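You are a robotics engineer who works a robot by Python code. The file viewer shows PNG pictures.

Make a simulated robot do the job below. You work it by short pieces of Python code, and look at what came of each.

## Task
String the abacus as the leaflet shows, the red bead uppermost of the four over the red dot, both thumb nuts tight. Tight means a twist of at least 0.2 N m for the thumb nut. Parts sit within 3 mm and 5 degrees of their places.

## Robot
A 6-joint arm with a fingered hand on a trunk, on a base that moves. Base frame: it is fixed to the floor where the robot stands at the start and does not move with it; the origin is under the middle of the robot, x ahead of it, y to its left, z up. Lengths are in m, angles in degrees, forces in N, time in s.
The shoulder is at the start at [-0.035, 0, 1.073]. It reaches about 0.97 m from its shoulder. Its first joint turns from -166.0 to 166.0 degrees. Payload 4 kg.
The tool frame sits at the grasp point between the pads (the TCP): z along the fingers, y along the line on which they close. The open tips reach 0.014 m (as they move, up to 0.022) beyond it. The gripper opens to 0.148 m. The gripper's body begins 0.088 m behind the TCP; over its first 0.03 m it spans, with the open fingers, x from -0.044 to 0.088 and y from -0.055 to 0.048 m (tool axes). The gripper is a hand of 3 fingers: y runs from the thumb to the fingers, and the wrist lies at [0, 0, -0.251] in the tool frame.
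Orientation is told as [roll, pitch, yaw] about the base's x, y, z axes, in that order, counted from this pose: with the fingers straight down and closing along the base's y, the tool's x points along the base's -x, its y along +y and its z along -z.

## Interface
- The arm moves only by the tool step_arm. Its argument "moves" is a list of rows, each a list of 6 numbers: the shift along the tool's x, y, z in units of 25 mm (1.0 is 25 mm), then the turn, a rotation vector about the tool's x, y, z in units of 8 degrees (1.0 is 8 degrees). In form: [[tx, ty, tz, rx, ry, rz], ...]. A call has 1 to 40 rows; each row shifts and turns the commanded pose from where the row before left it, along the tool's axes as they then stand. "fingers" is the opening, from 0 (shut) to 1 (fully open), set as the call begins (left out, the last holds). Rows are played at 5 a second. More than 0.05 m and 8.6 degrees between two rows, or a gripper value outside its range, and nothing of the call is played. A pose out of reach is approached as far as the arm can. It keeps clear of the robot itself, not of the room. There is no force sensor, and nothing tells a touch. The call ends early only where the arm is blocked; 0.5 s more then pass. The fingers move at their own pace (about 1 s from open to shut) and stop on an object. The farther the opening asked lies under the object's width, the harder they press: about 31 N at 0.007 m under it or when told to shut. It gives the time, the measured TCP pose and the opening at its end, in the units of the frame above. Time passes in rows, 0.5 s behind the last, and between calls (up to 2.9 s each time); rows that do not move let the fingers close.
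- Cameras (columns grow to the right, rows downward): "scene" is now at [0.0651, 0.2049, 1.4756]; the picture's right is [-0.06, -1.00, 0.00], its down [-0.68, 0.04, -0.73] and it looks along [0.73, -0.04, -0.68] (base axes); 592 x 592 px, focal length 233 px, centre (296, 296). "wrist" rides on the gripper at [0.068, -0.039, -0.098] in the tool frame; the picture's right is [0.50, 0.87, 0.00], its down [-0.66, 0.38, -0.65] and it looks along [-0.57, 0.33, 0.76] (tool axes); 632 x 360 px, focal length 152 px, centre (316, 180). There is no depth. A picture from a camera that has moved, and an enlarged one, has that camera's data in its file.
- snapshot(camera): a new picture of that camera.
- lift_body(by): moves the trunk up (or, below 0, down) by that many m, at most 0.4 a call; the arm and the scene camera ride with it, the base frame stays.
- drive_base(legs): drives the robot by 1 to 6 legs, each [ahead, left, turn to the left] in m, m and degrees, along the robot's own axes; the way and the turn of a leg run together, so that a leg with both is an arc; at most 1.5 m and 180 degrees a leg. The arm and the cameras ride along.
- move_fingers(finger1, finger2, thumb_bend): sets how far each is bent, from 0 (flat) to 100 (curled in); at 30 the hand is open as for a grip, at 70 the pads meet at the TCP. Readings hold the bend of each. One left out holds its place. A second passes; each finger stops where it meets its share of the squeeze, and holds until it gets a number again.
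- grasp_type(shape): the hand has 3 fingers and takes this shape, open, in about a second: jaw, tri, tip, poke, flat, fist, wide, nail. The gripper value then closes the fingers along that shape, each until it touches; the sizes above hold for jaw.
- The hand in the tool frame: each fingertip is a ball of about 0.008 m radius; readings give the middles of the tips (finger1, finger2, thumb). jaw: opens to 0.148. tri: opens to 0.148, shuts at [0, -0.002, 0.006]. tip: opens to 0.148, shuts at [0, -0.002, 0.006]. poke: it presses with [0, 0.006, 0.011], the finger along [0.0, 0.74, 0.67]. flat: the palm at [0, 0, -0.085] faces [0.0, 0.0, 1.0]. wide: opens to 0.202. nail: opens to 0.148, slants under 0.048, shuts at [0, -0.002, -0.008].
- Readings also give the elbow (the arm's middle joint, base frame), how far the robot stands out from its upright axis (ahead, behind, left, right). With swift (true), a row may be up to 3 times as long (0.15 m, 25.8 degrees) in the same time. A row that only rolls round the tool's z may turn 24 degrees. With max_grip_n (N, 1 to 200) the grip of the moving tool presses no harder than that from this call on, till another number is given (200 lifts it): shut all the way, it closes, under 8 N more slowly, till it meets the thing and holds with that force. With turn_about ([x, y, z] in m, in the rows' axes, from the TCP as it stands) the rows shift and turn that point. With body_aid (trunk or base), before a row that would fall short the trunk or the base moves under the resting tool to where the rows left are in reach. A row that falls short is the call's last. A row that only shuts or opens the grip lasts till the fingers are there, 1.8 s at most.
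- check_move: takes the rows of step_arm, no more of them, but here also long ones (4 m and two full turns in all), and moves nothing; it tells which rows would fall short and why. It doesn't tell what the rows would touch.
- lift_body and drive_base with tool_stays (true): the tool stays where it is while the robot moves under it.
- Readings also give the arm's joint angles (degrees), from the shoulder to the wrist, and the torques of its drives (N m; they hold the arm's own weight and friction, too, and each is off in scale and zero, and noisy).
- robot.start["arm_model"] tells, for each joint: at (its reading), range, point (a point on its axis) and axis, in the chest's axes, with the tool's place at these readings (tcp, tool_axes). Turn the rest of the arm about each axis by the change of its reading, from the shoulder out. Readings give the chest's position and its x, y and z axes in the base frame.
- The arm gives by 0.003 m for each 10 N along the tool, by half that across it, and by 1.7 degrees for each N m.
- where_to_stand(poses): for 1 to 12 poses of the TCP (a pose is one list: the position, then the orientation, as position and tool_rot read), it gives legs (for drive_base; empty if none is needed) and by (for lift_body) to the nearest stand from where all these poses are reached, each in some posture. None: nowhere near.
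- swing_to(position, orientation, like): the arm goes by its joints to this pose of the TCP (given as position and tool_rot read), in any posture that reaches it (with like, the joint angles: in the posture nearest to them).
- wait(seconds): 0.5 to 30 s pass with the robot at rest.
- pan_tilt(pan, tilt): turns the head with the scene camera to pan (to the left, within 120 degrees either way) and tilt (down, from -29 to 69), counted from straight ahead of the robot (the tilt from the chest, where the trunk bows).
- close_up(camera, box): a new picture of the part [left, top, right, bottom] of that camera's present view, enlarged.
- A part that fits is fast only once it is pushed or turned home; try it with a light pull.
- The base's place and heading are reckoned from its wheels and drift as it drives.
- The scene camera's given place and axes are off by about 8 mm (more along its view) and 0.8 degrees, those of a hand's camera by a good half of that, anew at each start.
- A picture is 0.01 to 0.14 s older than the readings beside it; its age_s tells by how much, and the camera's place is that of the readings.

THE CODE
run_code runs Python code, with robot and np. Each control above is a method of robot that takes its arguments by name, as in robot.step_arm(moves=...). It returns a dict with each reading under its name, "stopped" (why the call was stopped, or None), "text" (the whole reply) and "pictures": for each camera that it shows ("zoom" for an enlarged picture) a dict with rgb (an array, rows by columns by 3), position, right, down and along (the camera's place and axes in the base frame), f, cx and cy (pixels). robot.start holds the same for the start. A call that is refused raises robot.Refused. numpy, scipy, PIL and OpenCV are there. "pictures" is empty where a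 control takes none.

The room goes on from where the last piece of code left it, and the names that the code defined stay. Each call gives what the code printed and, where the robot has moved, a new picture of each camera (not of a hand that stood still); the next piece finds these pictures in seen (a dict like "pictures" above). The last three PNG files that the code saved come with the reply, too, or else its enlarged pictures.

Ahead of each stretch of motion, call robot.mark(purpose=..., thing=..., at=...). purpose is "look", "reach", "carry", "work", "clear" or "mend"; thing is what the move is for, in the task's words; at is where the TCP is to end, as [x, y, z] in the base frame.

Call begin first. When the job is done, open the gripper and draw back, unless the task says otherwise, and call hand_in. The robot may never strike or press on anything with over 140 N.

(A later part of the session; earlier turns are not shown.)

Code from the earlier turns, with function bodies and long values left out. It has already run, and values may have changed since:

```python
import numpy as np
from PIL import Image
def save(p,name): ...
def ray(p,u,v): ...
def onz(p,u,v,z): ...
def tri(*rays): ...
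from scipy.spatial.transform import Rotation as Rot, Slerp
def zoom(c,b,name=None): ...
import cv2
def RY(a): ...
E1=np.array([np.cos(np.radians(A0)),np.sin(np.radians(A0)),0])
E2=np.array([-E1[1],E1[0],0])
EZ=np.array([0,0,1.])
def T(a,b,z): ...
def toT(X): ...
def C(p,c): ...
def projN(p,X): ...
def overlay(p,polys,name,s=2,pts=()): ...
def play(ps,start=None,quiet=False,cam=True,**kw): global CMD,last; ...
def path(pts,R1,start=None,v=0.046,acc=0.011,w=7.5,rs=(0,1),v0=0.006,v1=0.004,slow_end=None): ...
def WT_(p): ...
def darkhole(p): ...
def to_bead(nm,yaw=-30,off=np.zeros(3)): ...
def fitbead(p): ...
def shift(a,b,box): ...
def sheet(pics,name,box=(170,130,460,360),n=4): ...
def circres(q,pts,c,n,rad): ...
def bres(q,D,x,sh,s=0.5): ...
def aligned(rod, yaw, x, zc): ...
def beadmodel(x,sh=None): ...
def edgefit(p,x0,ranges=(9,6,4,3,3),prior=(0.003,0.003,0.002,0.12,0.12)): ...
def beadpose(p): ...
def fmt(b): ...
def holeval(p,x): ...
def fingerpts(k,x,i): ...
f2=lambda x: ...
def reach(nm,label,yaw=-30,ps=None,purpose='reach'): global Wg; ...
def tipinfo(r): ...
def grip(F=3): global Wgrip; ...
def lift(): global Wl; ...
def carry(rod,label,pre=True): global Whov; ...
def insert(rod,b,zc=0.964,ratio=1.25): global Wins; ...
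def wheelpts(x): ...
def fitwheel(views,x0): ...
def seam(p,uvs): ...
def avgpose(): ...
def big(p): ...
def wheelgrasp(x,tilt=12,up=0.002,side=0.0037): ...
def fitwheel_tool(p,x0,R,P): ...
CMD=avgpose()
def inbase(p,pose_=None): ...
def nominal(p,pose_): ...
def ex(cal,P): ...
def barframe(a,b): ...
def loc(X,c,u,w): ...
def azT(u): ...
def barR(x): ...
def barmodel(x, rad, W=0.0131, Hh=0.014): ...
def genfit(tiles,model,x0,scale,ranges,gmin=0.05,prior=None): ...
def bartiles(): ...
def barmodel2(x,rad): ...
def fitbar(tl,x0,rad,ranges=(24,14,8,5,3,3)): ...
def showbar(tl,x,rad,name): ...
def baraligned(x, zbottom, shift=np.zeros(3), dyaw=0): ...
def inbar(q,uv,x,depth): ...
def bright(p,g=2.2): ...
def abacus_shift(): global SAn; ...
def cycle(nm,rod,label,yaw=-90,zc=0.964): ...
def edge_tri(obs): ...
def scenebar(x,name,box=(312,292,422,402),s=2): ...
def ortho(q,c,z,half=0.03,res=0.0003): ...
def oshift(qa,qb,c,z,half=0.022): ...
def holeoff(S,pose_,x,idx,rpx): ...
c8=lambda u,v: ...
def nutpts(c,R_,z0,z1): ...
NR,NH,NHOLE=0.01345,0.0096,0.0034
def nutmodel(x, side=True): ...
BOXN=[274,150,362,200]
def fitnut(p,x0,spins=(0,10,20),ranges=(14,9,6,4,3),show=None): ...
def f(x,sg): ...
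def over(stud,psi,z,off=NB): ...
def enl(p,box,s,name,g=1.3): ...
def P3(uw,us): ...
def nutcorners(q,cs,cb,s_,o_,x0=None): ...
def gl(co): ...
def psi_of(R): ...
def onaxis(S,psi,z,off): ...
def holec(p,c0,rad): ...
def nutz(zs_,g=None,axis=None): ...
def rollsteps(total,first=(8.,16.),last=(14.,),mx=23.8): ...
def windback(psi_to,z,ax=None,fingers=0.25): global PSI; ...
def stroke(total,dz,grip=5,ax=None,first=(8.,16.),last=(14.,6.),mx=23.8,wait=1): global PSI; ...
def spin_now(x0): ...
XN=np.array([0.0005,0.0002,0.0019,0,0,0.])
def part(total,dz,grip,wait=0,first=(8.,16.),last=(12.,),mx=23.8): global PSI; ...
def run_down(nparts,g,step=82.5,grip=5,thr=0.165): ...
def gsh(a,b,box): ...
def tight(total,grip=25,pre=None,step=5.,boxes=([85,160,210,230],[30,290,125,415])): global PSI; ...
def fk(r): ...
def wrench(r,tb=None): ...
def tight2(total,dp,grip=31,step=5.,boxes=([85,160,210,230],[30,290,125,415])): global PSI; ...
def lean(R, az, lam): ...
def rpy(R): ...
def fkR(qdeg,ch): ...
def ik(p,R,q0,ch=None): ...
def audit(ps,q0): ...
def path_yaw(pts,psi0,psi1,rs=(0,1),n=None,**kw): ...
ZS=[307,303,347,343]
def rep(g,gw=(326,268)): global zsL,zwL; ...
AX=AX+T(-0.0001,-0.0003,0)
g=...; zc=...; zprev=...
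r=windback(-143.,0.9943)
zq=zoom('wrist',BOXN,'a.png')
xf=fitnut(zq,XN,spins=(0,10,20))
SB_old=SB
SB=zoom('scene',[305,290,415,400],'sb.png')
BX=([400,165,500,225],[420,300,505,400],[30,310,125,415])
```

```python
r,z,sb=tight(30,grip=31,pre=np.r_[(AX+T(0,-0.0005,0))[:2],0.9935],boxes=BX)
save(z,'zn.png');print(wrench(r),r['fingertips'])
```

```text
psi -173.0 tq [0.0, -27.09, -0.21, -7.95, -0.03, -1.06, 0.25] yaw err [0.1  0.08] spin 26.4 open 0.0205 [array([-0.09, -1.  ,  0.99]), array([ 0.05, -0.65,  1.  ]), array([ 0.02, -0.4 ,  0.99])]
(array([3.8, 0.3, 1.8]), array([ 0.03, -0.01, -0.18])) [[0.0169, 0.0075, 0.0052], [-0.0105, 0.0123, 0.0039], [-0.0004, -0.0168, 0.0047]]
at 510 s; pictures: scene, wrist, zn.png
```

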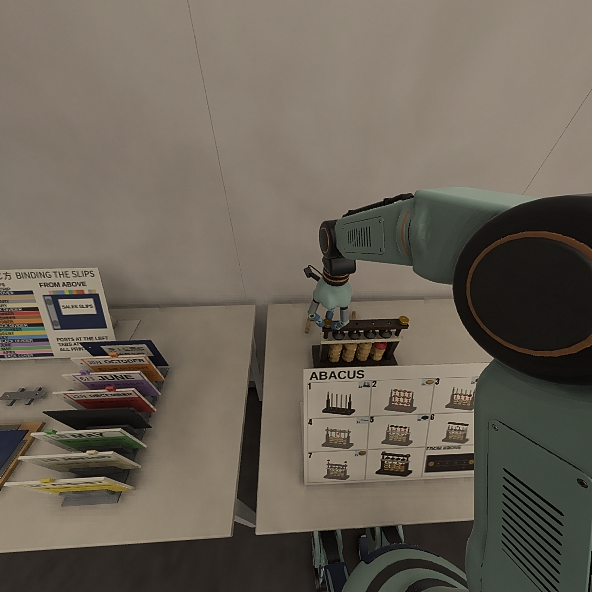

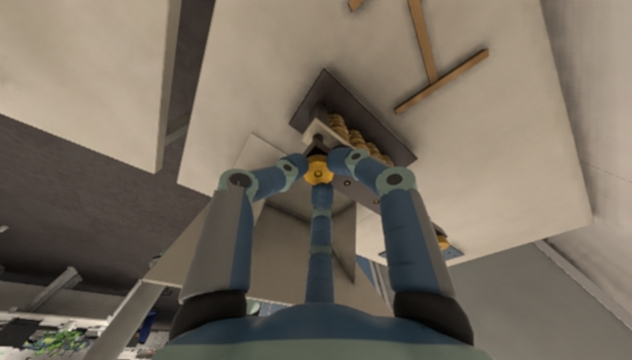

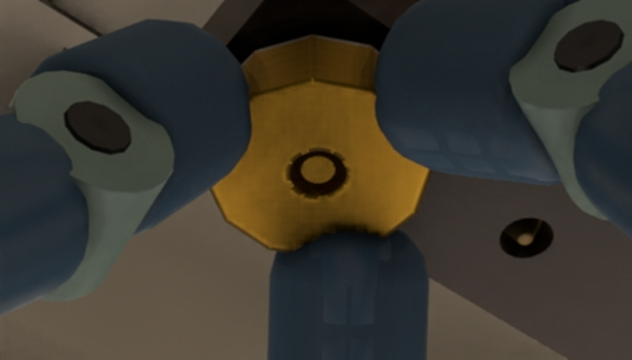

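```python
r=tight2(18,T(-0.0009,-0.0001,-0.0006),step=4.5,boxes=BX)
```

```text
psi -191.0 tq [0.32, -26.55, -0.11, -7.02, 0.03, -0.29, 0.32] (array([ 1. , -0.3,  1.9]), array([ 0.04,  0.  , -0.25])) yaw err [0.6  0.65] spin 25.2 open 0.021 [array([-0.04,  0.01,  0.99]), array([-0.07, -0.05,  1.  ]), array([-0.11, -1.02,  0.98])]
at 512 s; pictures: scene, wrist, zn.png
```

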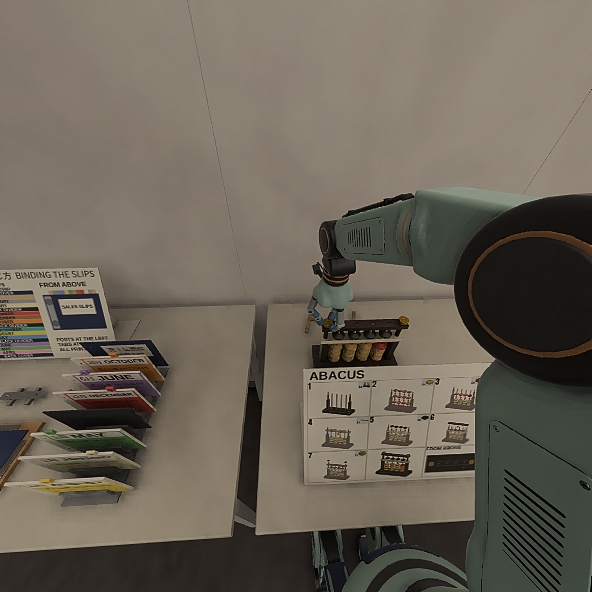

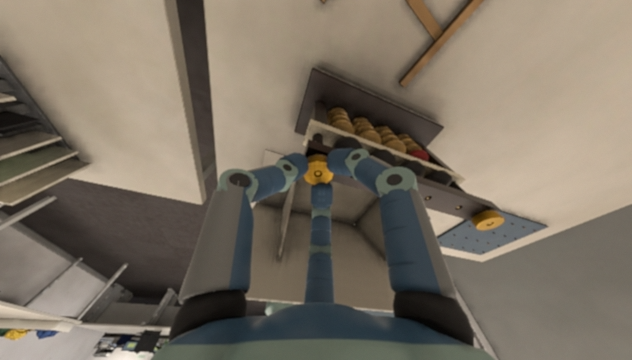

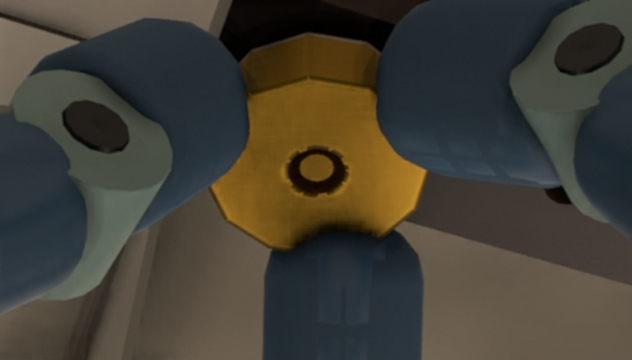

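```python
r=tight2(9,T(-0.0002,0,-0.0009),step=4.5,boxes=BX)
tq=[r['joint torques'][-1]]
for k in range(2):
    w=robot.wait(seconds=0.5);tq.append(w['joint torques'][-1]);print(w['joint torques'],w['joint angles'][-1],w['tool_rot'])
print(tq,np.mean(tq)-0.08)
```

```text
psi -200.0 tq [1.62, -25.44, 0.05, -5.92, -0.16, -0.06, 0.41] (array([ 0.3, -1.6, -0.3]), array([ 0.06,  0.  , -0.35])) yaw err [0.6  0.71] spin 25.6 open 0.0212 [array([0.33, 0.08, 0.98]), array([0.2 , 0.3 , 0.99]), array([-0.01, -1.33,  0.99])]
[-0.39, -24.28, -0.27, -6.18, 0.09, 0.03, 0.5] 121.5 [-0.1, -0.3, 172.2]
[4.98, -22.36, -0.04, -3.55, -1.22, 2.53, 0.18] 121.6 [-0.3, -0.1, 172.1]
[0.41, 0.5, 0.18] 0.28333333333333327
at 514 s; pictures: scene, wrist, zn.png
```

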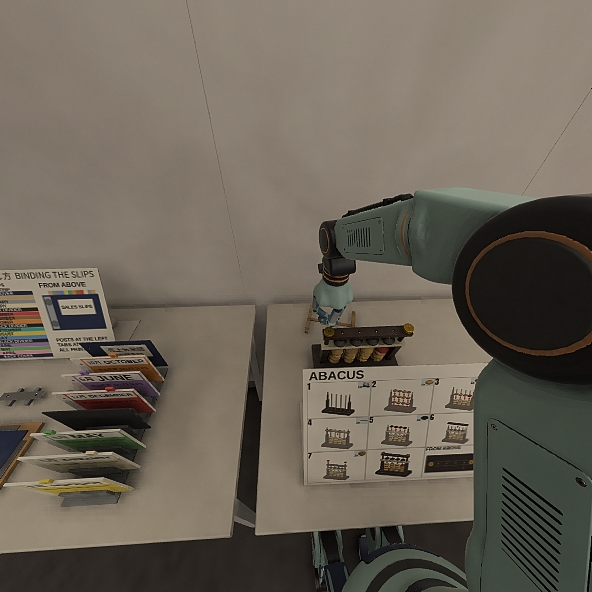

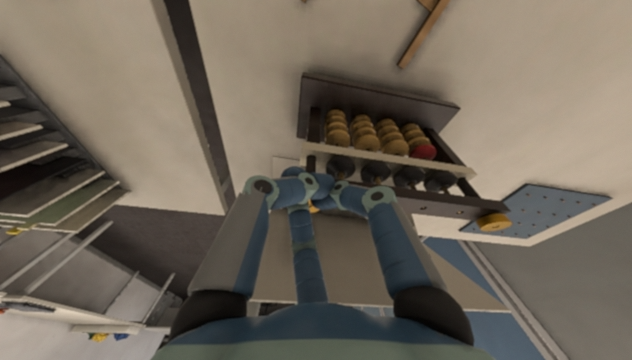

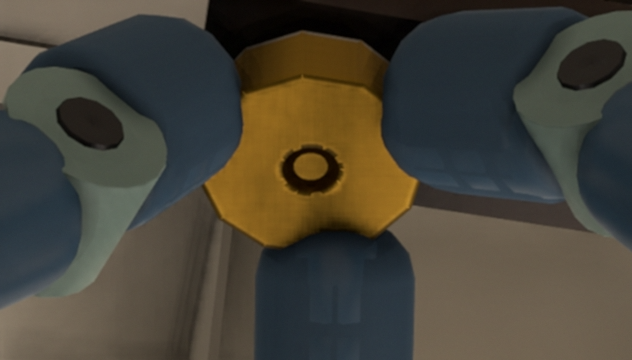

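```python
print(w['text'])
last=w
print(wrench(w))
zA=zoom('scene',[295,275,425,405],'a.png')
zB=zoom('scene',[305,300,355,350],'b.png')
zC=zoom('wrist',[230,60,530,245],'c.png')
```

```text
clock: 513.6
position: [0.606, 0.6857, 0.9945]
tool_rot: [-0.3, -0.1, 172.1]
opening: 0.0201
shape: jaw
bend: [66.0, 72.0, 65.0]
fingertips: [[0.0116, 0.0114, 0.0034], [-0.0131, -0.0089, -0.0008], [-0.0004, -0.0151, 0.0045]]
joint angles: [-10.9, 17.5, 0.0, 93.5, -1.8, 59.5, 121.6]
joint torques: [4.98, -22.36, -0.04, -3.55, -1.22, 2.53, 0.18]
elbow: [0.3158, 0.557, 1.3887]
trunk travel left (down, up): [-0.225, 0.092]
robot x, y, heading: [0.1598, 0.4941, 12.1]
stands out: [0.585, 0.302, 0.34, 0.26]
chest position: [0.0955, 0.4795, 1.0777]
chest axes: [[0.9634, 0.2083, -0.1686], [-0.2113, 0.9774, -0.0003], [0.1648, 0.0359, 0.9857]]
head pan, tilt: [-3.2, 43.2]
(array([-8. , -8.2,  0.1]), array([ 0.09,  0.08, -0.13]))
at 514 s; pictures: a.png, b.png, c.png
```

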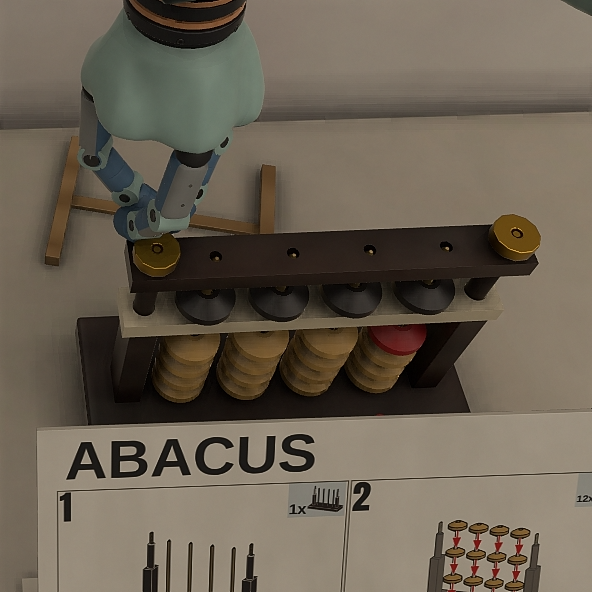

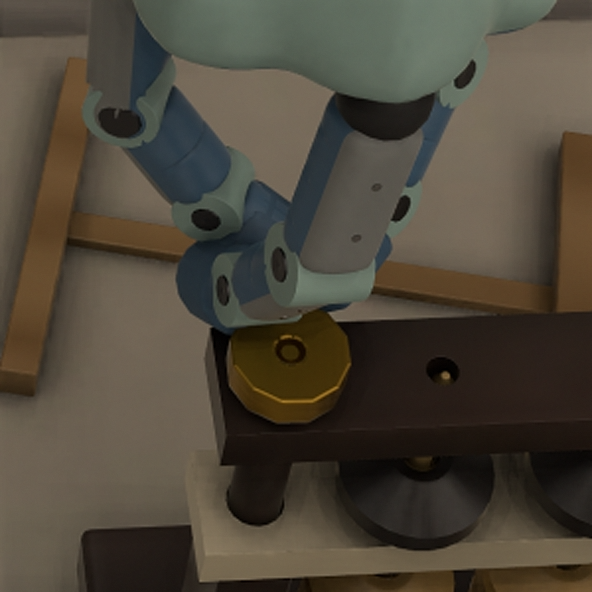

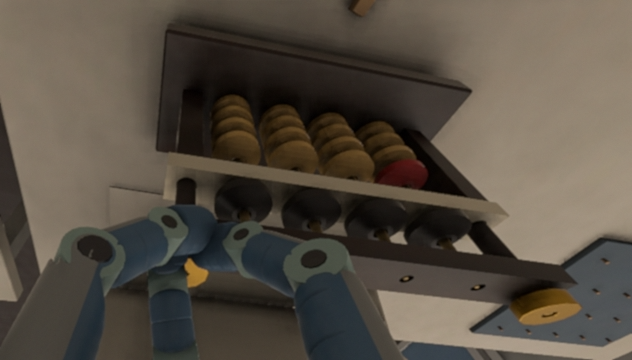

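```python
qA=C(zA,'scene');qB=C(zB,'scene');qC=inbase(zC)
# right nut by both cameras
Xr,e=tri(ray(qA,517,234),ray(qC,547,314));print('right nut',toT(Xr),e)
for z0 in(0.992,0.995,0.998): print(z0,'left',toT(onz(qB,290.5,349,z0)),'right',toT(onz(qA,517,234,z0)))
# far corners of the base
qo=C(SB,'scene')
print('base far-left before',toT(onz(qo,38,299,0.7975)))
Xb,e=tri(ray(qA,78,318),ray(qC,166,33));print('base far-left now',toT(Xb),e)
for z0 in(0.7975,0.803,0.809): print(z0,toT(onz(qA,78,318,z0)),toT(onz(qC,166,33,z0)),toT(onz(qC,472,92,z0)))
print([toT(CMD[0]+CMD[1]@np.array(t)) for t in w['fingertips']])
zD=zoom('wrist',[270,150,380,225],'a.png');enl(zD,[0,0,632,360],2,'a.png')
enl(zB,[150,150,450,470],3,'b.png')
```

```text
right nut [0.7032 0.3369 0.9936] [0.0008628869738567491, 0.0008628869738565345]
0.992 left [0.7047 0.5487 0.992 ] right [0.7053 0.335  0.992 ]
0.995 left [0.7023 0.5494 0.995 ] right [0.7029 0.337  0.995 ]
0.998 left [0.7    0.5501 0.998 ] right [0.7006 0.339  0.998 ]
base far-left before [0.79   0.5759 0.7975]
base far-left now [0.7773 0.5768 0.8198] [0.0015552867046270487, 0.0015552867046271864]
0.7975 [0.7931 0.5755 0.7975] [0.7743 0.5764 0.7975] [0.7781 0.2912 0.7975]
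0.803 [0.7893 0.5762 0.803 ] [0.775  0.5761 0.803 ] [0.7787 0.2963 0.803 ]
0.809 [0.7851 0.577  0.809 ] [0.7757 0.5758 0.809 ] [0.7794 0.3018 0.809 ]
[array([0.7363, 0.5322, 0.9886]), array([0.72  , 0.5597, 0.9928]), array([0.7341, 0.5612, 0.9875])]
at 514 s; pictures: a.png, b.png
```

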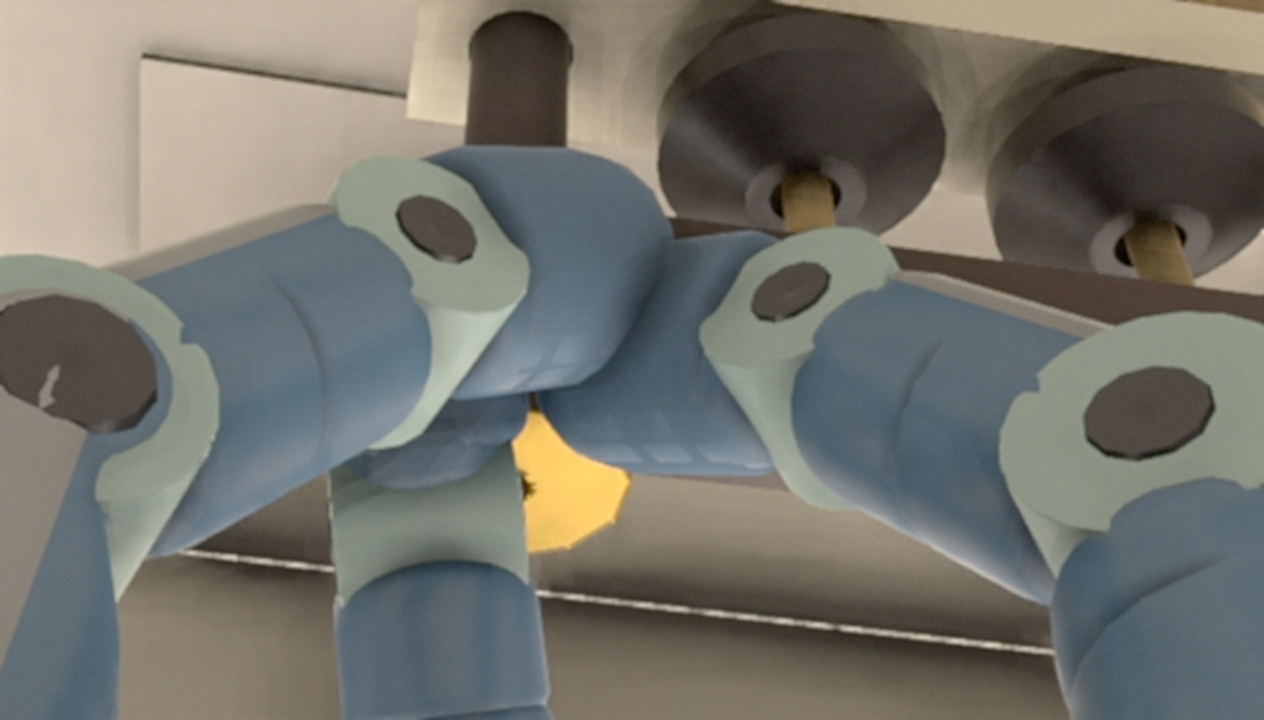

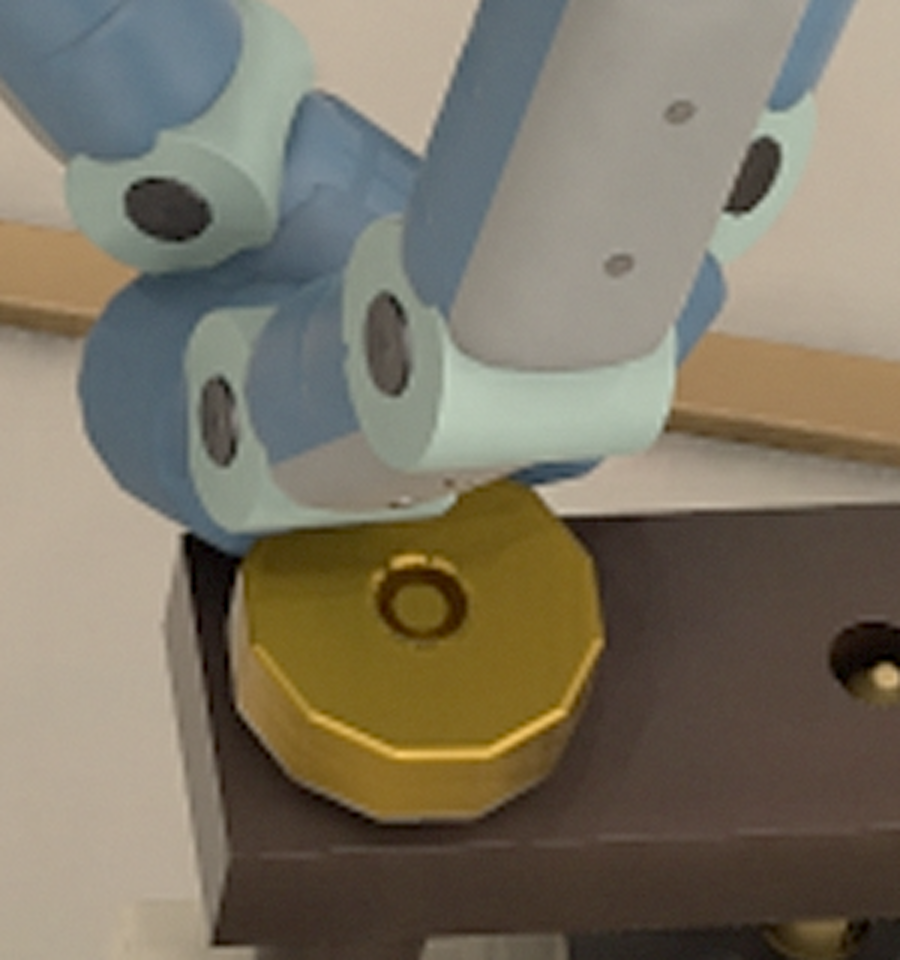

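```python
pa,Ra=CMD
pM=pa+T(0.036,0,-0.002)
robot.mark(purpose='mend',thing='let the tipped abacus down flat again',at=[float(x) for x in pM])
us=np.cumsum([1.5,3,3.5,3.5,3.5,3,3,2.5,2,2,2,2,2,2.5])/36
ps=[(pa+T(0.036*u,0,-0.002*min(1,u/0.75)),Ra) for u in us]
r=play(ps);print(wrench(r),r['fingertips'])
sb=zoom('scene',[305,290,415,400],'a.png');print([gsh(SB,sb,b) for b in BX])
zB=zoom('scene',[305,295,355,345],'b.png')
```

```text
t 517.6 pos [0.6397, 0.6913, 0.9926] T [0.7656 0.5486 0.9926] rot [0.1, -0.2, 171.3] open 0.0 bend [79.0, 75.0, 98.0] stop None
   res [[-0.01, 1.74, 2.6, -0.07, 0.21, -0.3], [-0.68, 1.19, 2.13, -0.05, 0.41, -0.15]]
(array([-0.4, -0.3,  2.5]), array([ 0.  , -0.02, -0.  ])) [[-0.0169, 0.011, -0.0071], [-0.0027, -0.0121, 0.0009], [-0.0001, 0.0126, -0.0018]]
[array([-1.88, -0.01,  0.97]), array([-1.63,  0.01,  0.99]), array([-1.11,  3.65,  0.97])]
at 520 s; pictures: scene, wrist, a.png, b.png
```

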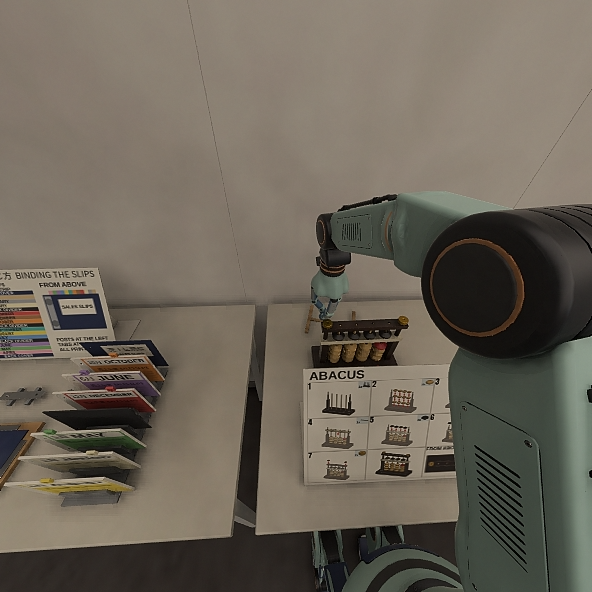

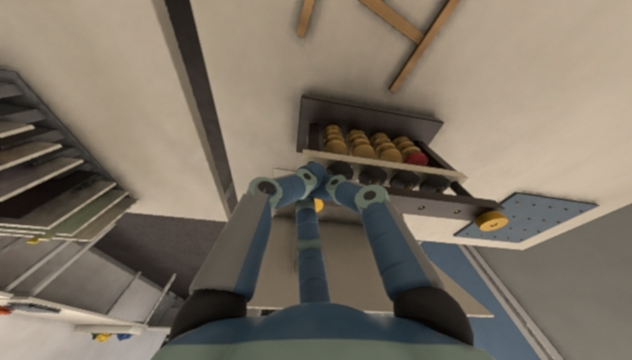

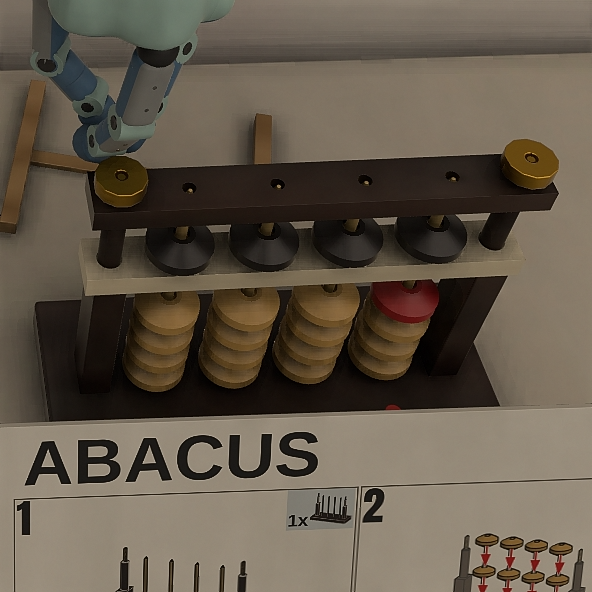

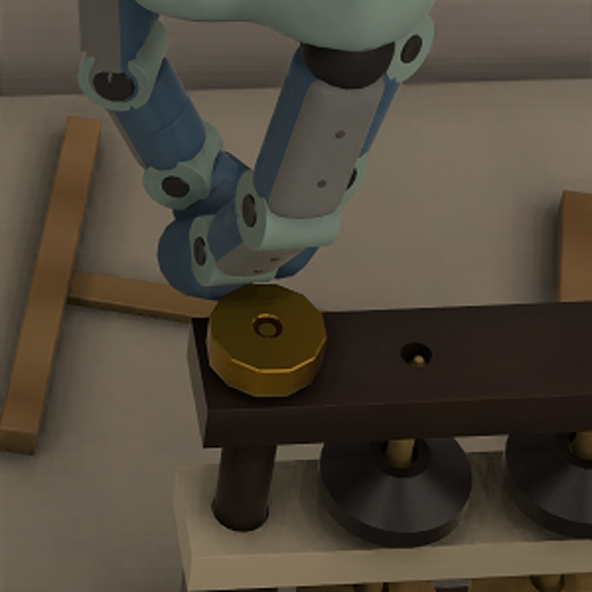

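```python
pa,Ra=CMD
pC=pa+T(0.006,0,0.105)
robot.mark(purpose='clear',thing='left thumb nut',at=[float(x) for x in pC])
r=play([(pa+T(*d_),Ra) for d_ in((0.003,0,0.003),(0.006,0,0.012),(0.007,0,0.026),(0.007,0,0.043))])
r=play([(pa+T(0.007,0,z),Ra) for z in(0.052,0.066,0.081,0.094,0.102,0.105)],fingers=0.6,max_grip_n=200)
print(r['fingertips'],r['joint torques'])
sb=zoom('scene',[305,290,415,400],'a.png');print([gsh(SB,sb,b) for b in BX])
zL=zoom('scene',[315,310,341,336],'b.png');zR=zoom('scene',[390,307,416,333],'c.png')
```

```text
t 521.4 pos [0.6474, 0.6914, 1.0359] T [0.7732 0.5471 1.0359] rot [0.1, -0.2, 171.3] open 0.0 bend [76.0, 71.0, 70.0] stop None
   res [[0.84, 0.44, 2.9, -0.07, 0.21, -0.3], [0.4, 0.86, 0.98, 0.02, 0.32, -0.19]]
t 523.8 pos [0.6471, 0.6919, 1.0969] T [0.773  0.5477 1.0969] rot [0.1, -0.2, 171.3] open 0.088 bend [46.0, 46.0, 46.0] stop None
   res [[0.54, 0.94, 1.9, -0.07, 0.21, -0.3], [-0.86, 2.38, 0.87, 0.01, 0.31, -0.14]]
[[0.0456, 0.0274, 0.006], [-0.0454, 0.0256, 0.0066], [-0.0001, -0.052, 0.0056]] [-0.78, -26.27, -0.1, -6.61, -0.08, 0.02, 0.1]
[array([-1.94, -0.02,  0.98]), array([-1.68, -0.06,  0.99]), array([-1.13,  3.66,  0.97])]
at 524 s; pictures: scene, wrist, a.png, b.png, c.png
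```

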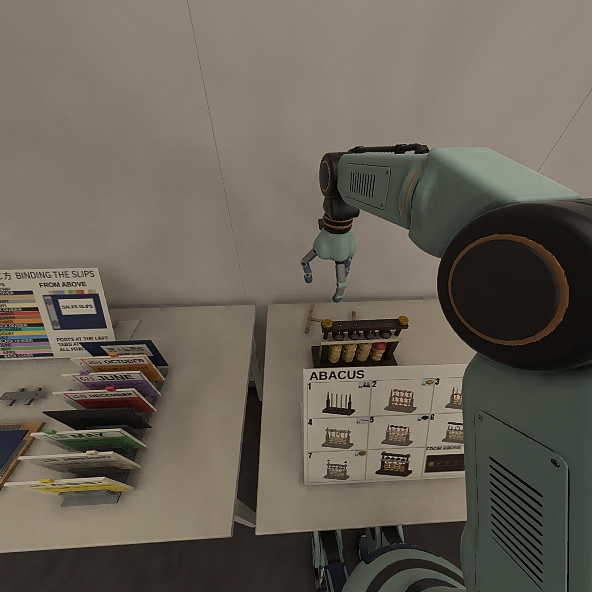

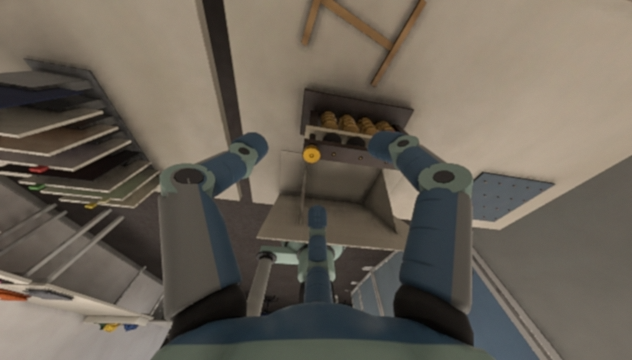

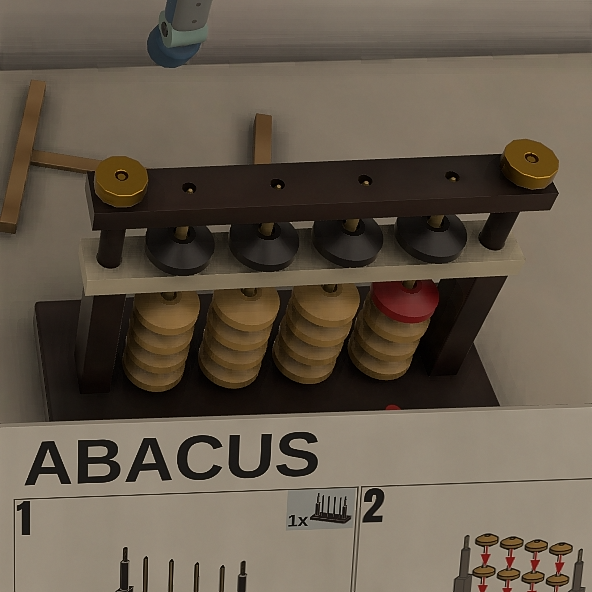

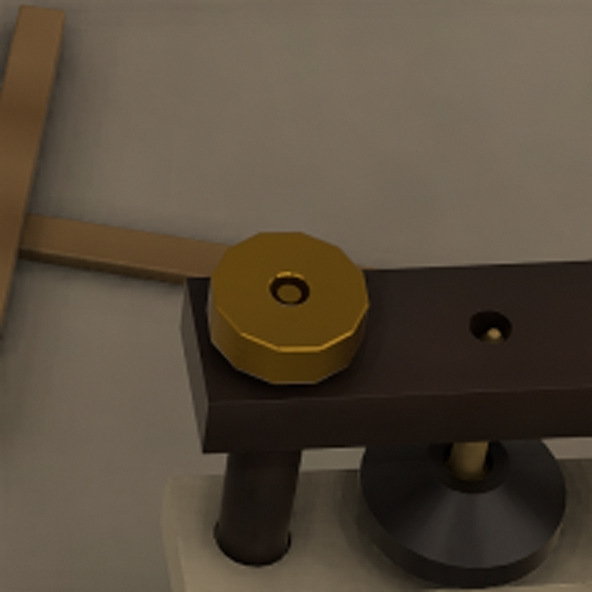

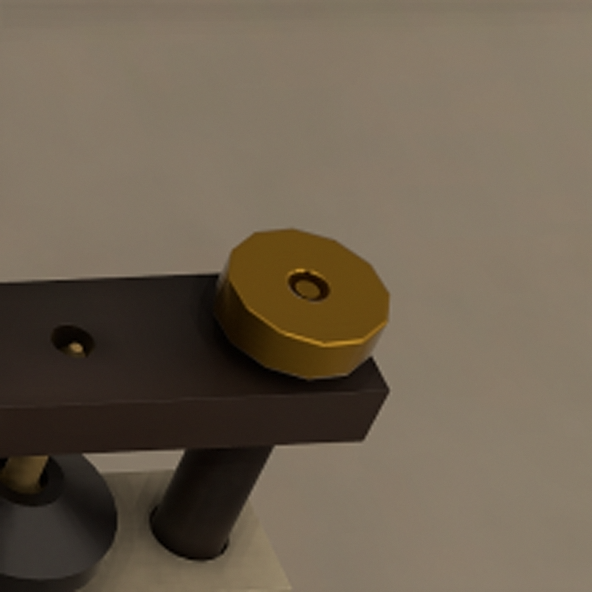

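```python
def nutbase(x):
    a=np.radians(np.arange(0,361,30.))+x[3];V=np.outer(np.cos(a),E1)*NR+np.outer(np.sin(a),E2)*NR;P=[];Tn=[]
    for i in range(12):
        for t in (0.15,0.3,0.5,0.7,0.85): P.append(V[i]*(1-t)+V[i+1]*t-0.0004*EZ);Tn.append(V[i+1]-V[i])
    Tn=np.array(Tn);Tn/=np.linalg.norm(Tn,axis=1)[:,None]
    return x[:3]+np.array(P),Tn
def fitb(q,c,name=None):
    res=[]
    for s_ in range(0,30,5):
        x,qv,n=genfit([q],nutbase,np.r_[c,np.radians(s_)],[1e-3]*3+[.02],(5,4,3,2),prior=np.array([.002,.002,.001,1.]))
        res.append((qv*n,np.degrees(x[3])%30,x))
    res.sort(key=lambda t:-t[0]);print([(round(a),round(b,1)) for a,b,_ in res],toT(res[0][2][:3]))
    if name: overlay(q,[],name,pts=projN(q,nutbase(res[0][2])[0]))
qL=C(zL,'scene');qR=C(zR,'scene')
fitb(qL,onz(qL,289.5,290,0.991),'a.png');fitb(qR,onz(qR,308.5,287,0.9915))
zq=zoom('wrist',[290,140,334,170]);xf=None
qq_=WT_(zq);hq=holec(zq,(311,183),14);print(hq)
o,d_=ray(qq_,*hq);zt=CMD[0][2]+0.001-0.991;c_=o+d_*(zt-o[2])/d_[2]
xf=fitnut(zq,np.r_[c_,0,0,0],spins=(0,10,20),show='b.png');print('left corner azimuth',(-200-0.2+180-np.degrees(xf[5]))%30,'when tight 15.0; right when tight 18.8')
zoom('scene',[298,360,508,490],'c.png');
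```

```text
[(61, np.float64(13.1)), (61, np.float64(13.5)), (61, np.float64(14.0)), (60, np.float64(11.8)), (60, np.float64(13.5)), (60, np.float64(13.7))] [0.7245 0.5512 0.9967]
[(57, np.float64(21.5)), (57, np.float64(19.2)), (57, np.float64(19.5)), (57, np.float64(19.5)), (56, np.float64(19.5)), (51, np.float64(14.1))] [0.7254 0.3416 0.9979]
[315.2025 171.6185]
nut [-31.27  11.61  92.07] tilt [  8.8 -11.6] spin 0.2 q 0.67 95
left corner azimuth 9.621081886378335 when tight 15.0; right when tight 18.8
at 524 s; pictures: a.png, b.png, c.png
```

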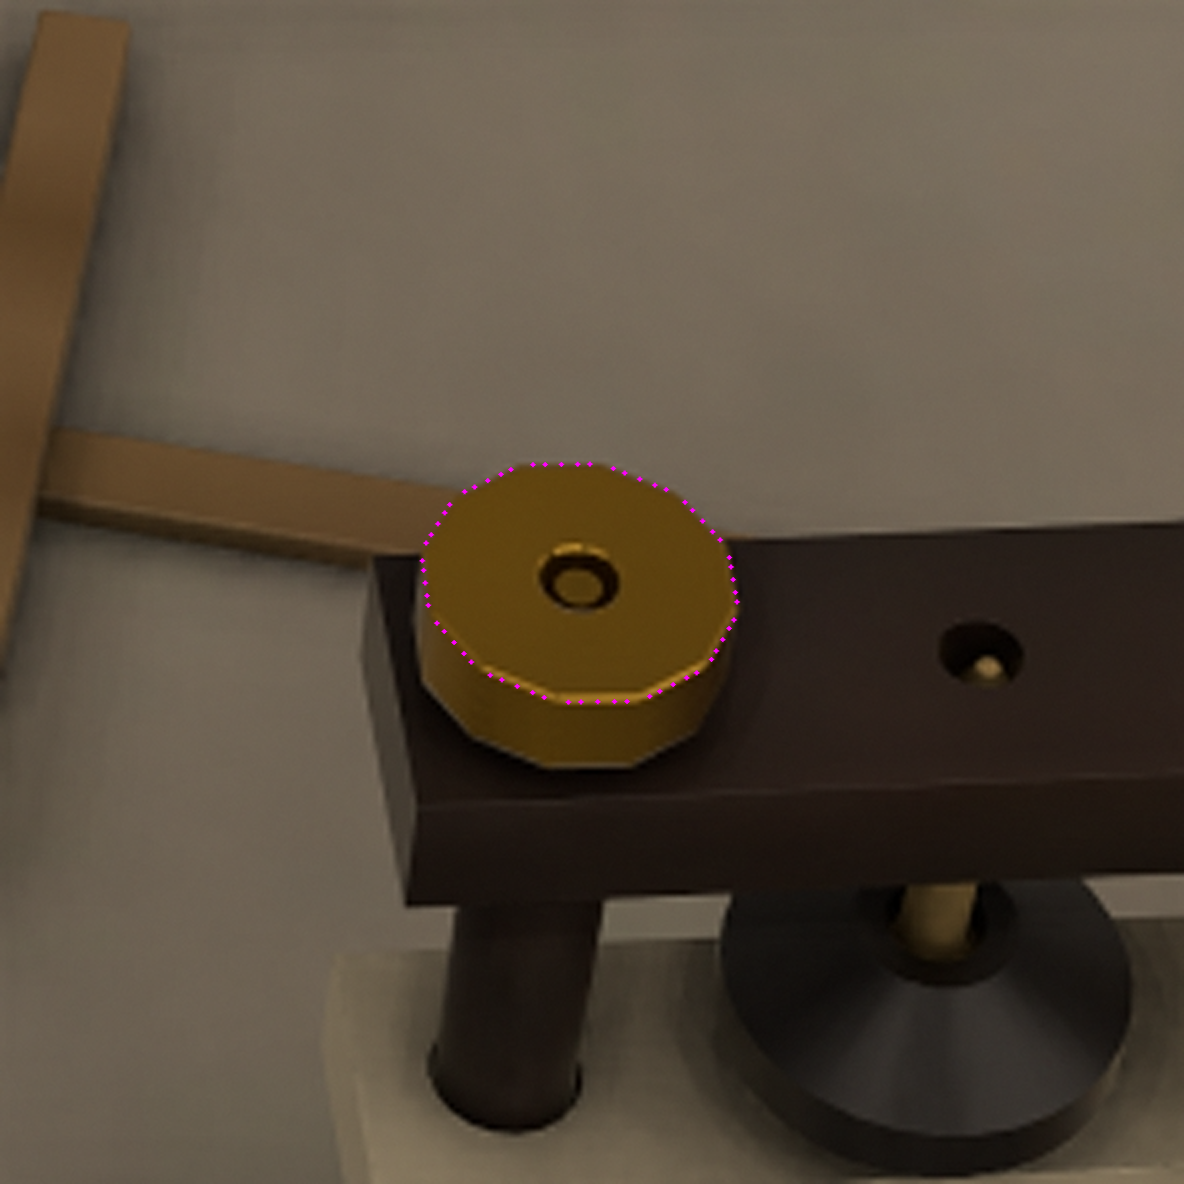

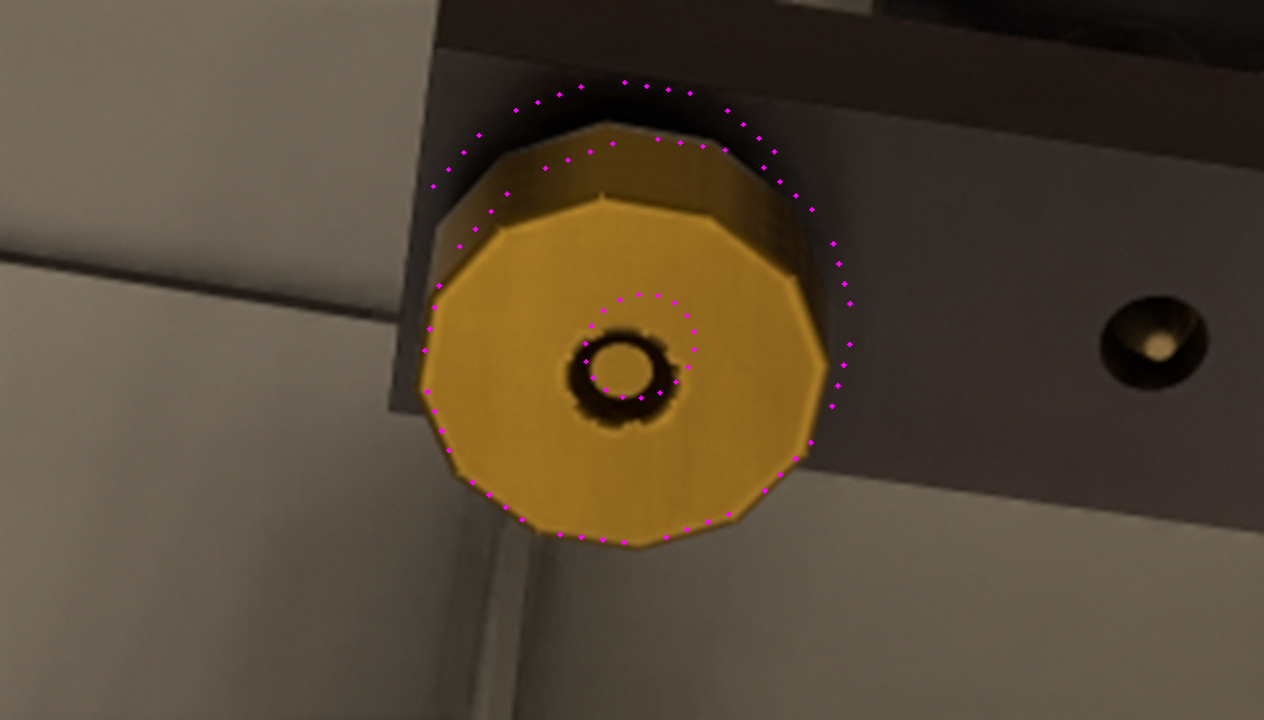

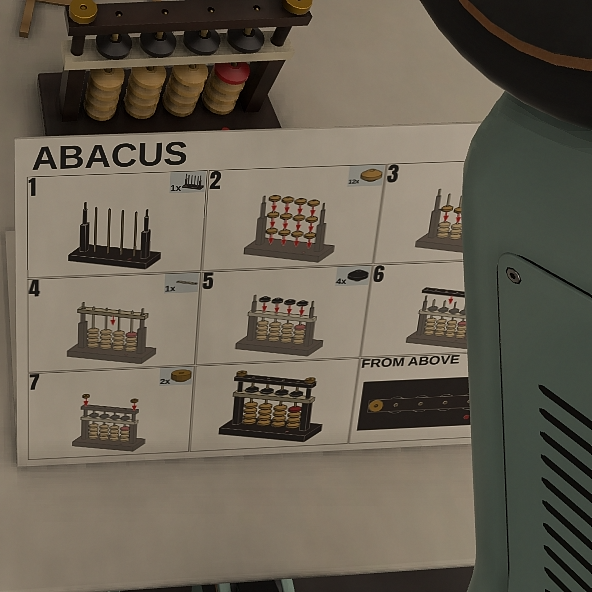

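```python
cs={0:(603,194),1:(712,216),2:(797,277),3:(828,366),4:(808,456),5:(738,522),6:(638,549),7:(536,533),8:(455,475),9:(419,389),10:(436,298),11:(502,227)}
cb={0:(607,122),1:(714,141),11:(504,155)}
xw=nutcorners(WT_(zq),cs,cb,2,[0,0],x0=[-0.04,0.015,0.107,0,0,np.radians(-30)])
print('left corner azimuth now',(-200.2+180-np.degrees(xw[5]))%30)
zpre=dict(zoom('wrist',BOXN));zpre['rgb']=np.array(Image.open('zn.png').convert('RGB'))
xp=fitnut(zpre,np.array([0,0.001,0.003,0,0,0.]),spins=(5,15,25))
def top(p,x,name):
    q=WT_(p);R=Rot.from_rotvec([x[3],x[4],0]).as_matrix();n=500;g=(np.arange(n)-n/2+.5)/n*0.012
    X=x[:3]+np.stack([np.tile(g,n),np.repeat(g,n),np.zeros(n*n)],1)@R.T
    uv=projN(q,X).reshape(n,n,2).astype(np.float32)-.5
    im=cv2.remap(np.asarray(p['rgb']).astype(np.uint8),uv[...,0],uv[...,1],cv2.INTER_CUBIC).astype(float)
    return np.clip(im/im.max()*255,0,255).astype(np.uint8)
zq2=zoom('wrist',[300,148,324,163])
Image.fromarray(np.hstack([top(zpre,xp,''),top(zq2,xw,'')])).save('a.png')
```

```text
nut [-40.3114  14.9792 104.0717] tilt [0.9326 1.2936] spin -33.620293963915 rms 0.9821957319471303
left corner azimuth now 13.420293963915015
nut [ 1.72 -0.36  2.64] tilt [1.2 2.5] spin 25.7 q 0.71 77
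at 524 s; pictures: a.png
```

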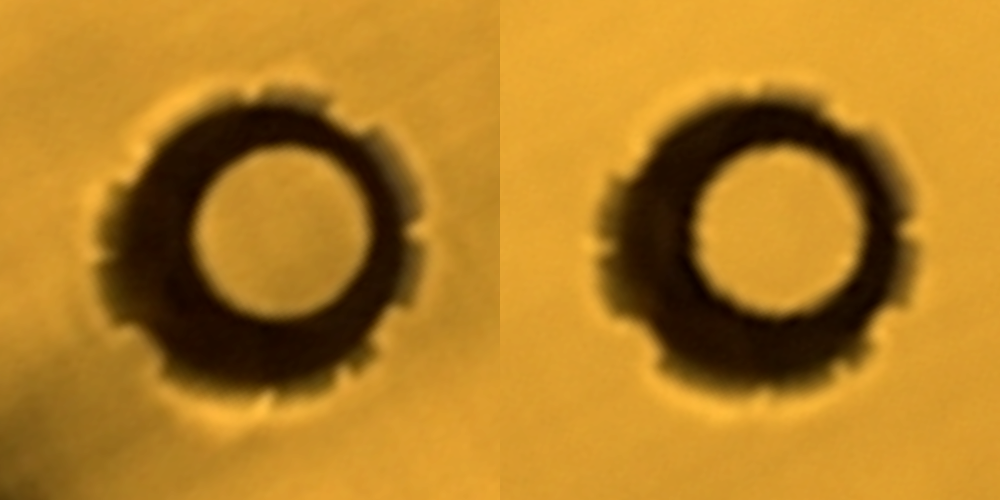

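```python
zf=zoom('scene',[308,305,412,375]);enl(zf,[0,60,592,540],2,'a.png')
sb=zoom('scene',[305,290,415,400])
print('beam',gsh(SB,sb,[300,262,520,290]),gsh(SB,sb,[82,240,150,295]),'leaflet',gsh(SB,sb,[30,430,330,490]),'rest',gsh(SB,sb,[245,105,285,150]))
zw_=zoom('wrist',[290,80,430,170]);enl(zw_,[0,0,632,360],2,'b.png')
```

```text
beam [-1.88  0.31  0.93] [-1.01  3.18  0.98] leaflet [-0.01 -0.02  1.  ] rest [-0.23  0.11  0.32]
at 524 s; pictures: a.png, b.png
```

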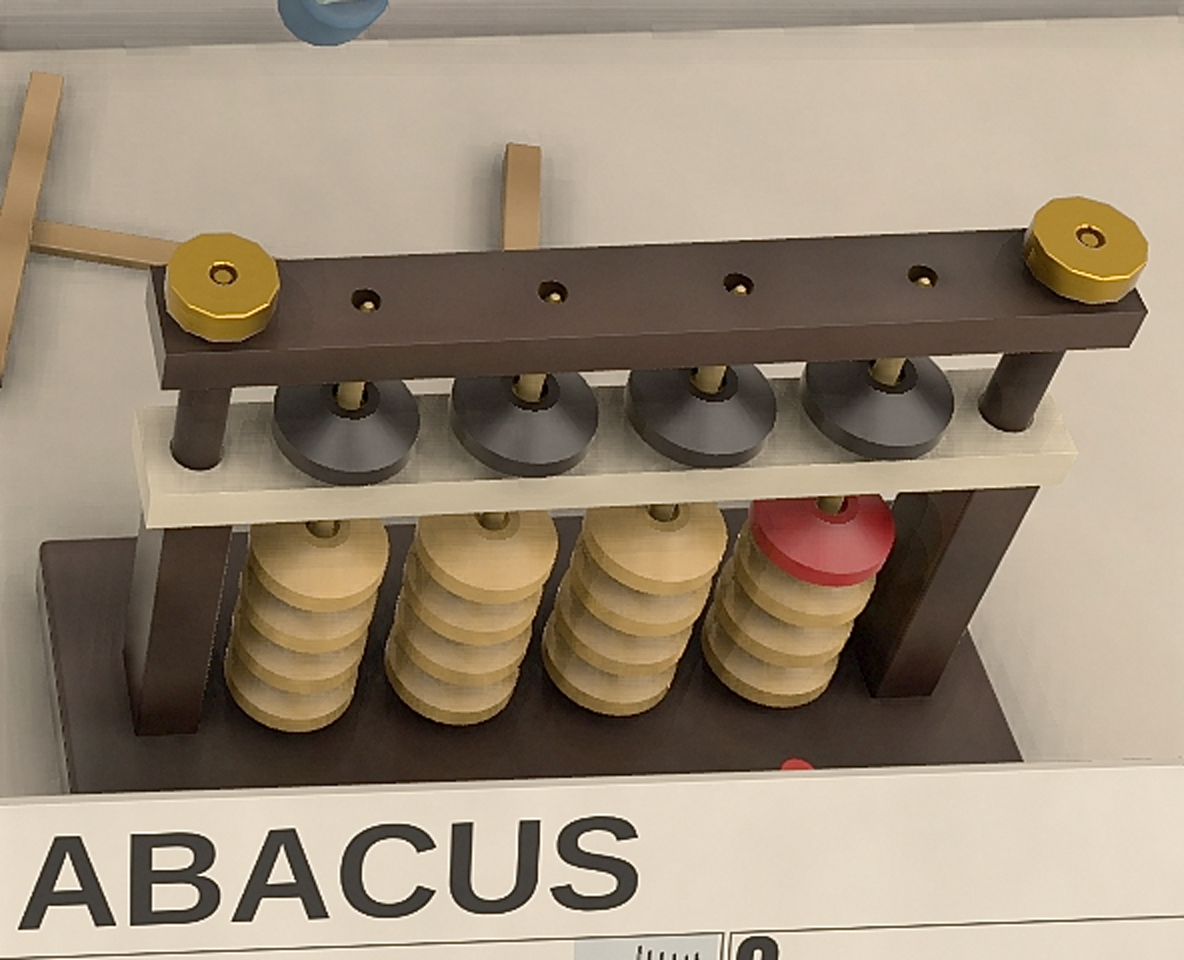

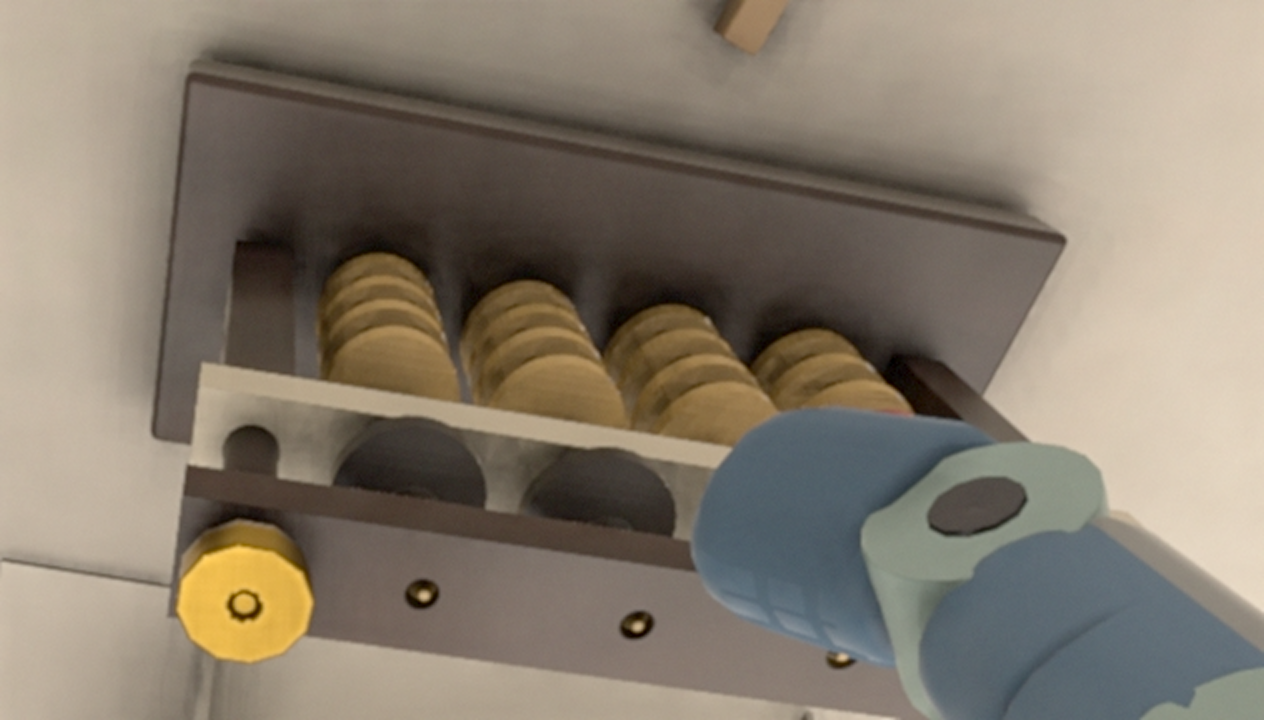

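Request:
hand_in()

```text
Handed in.
```

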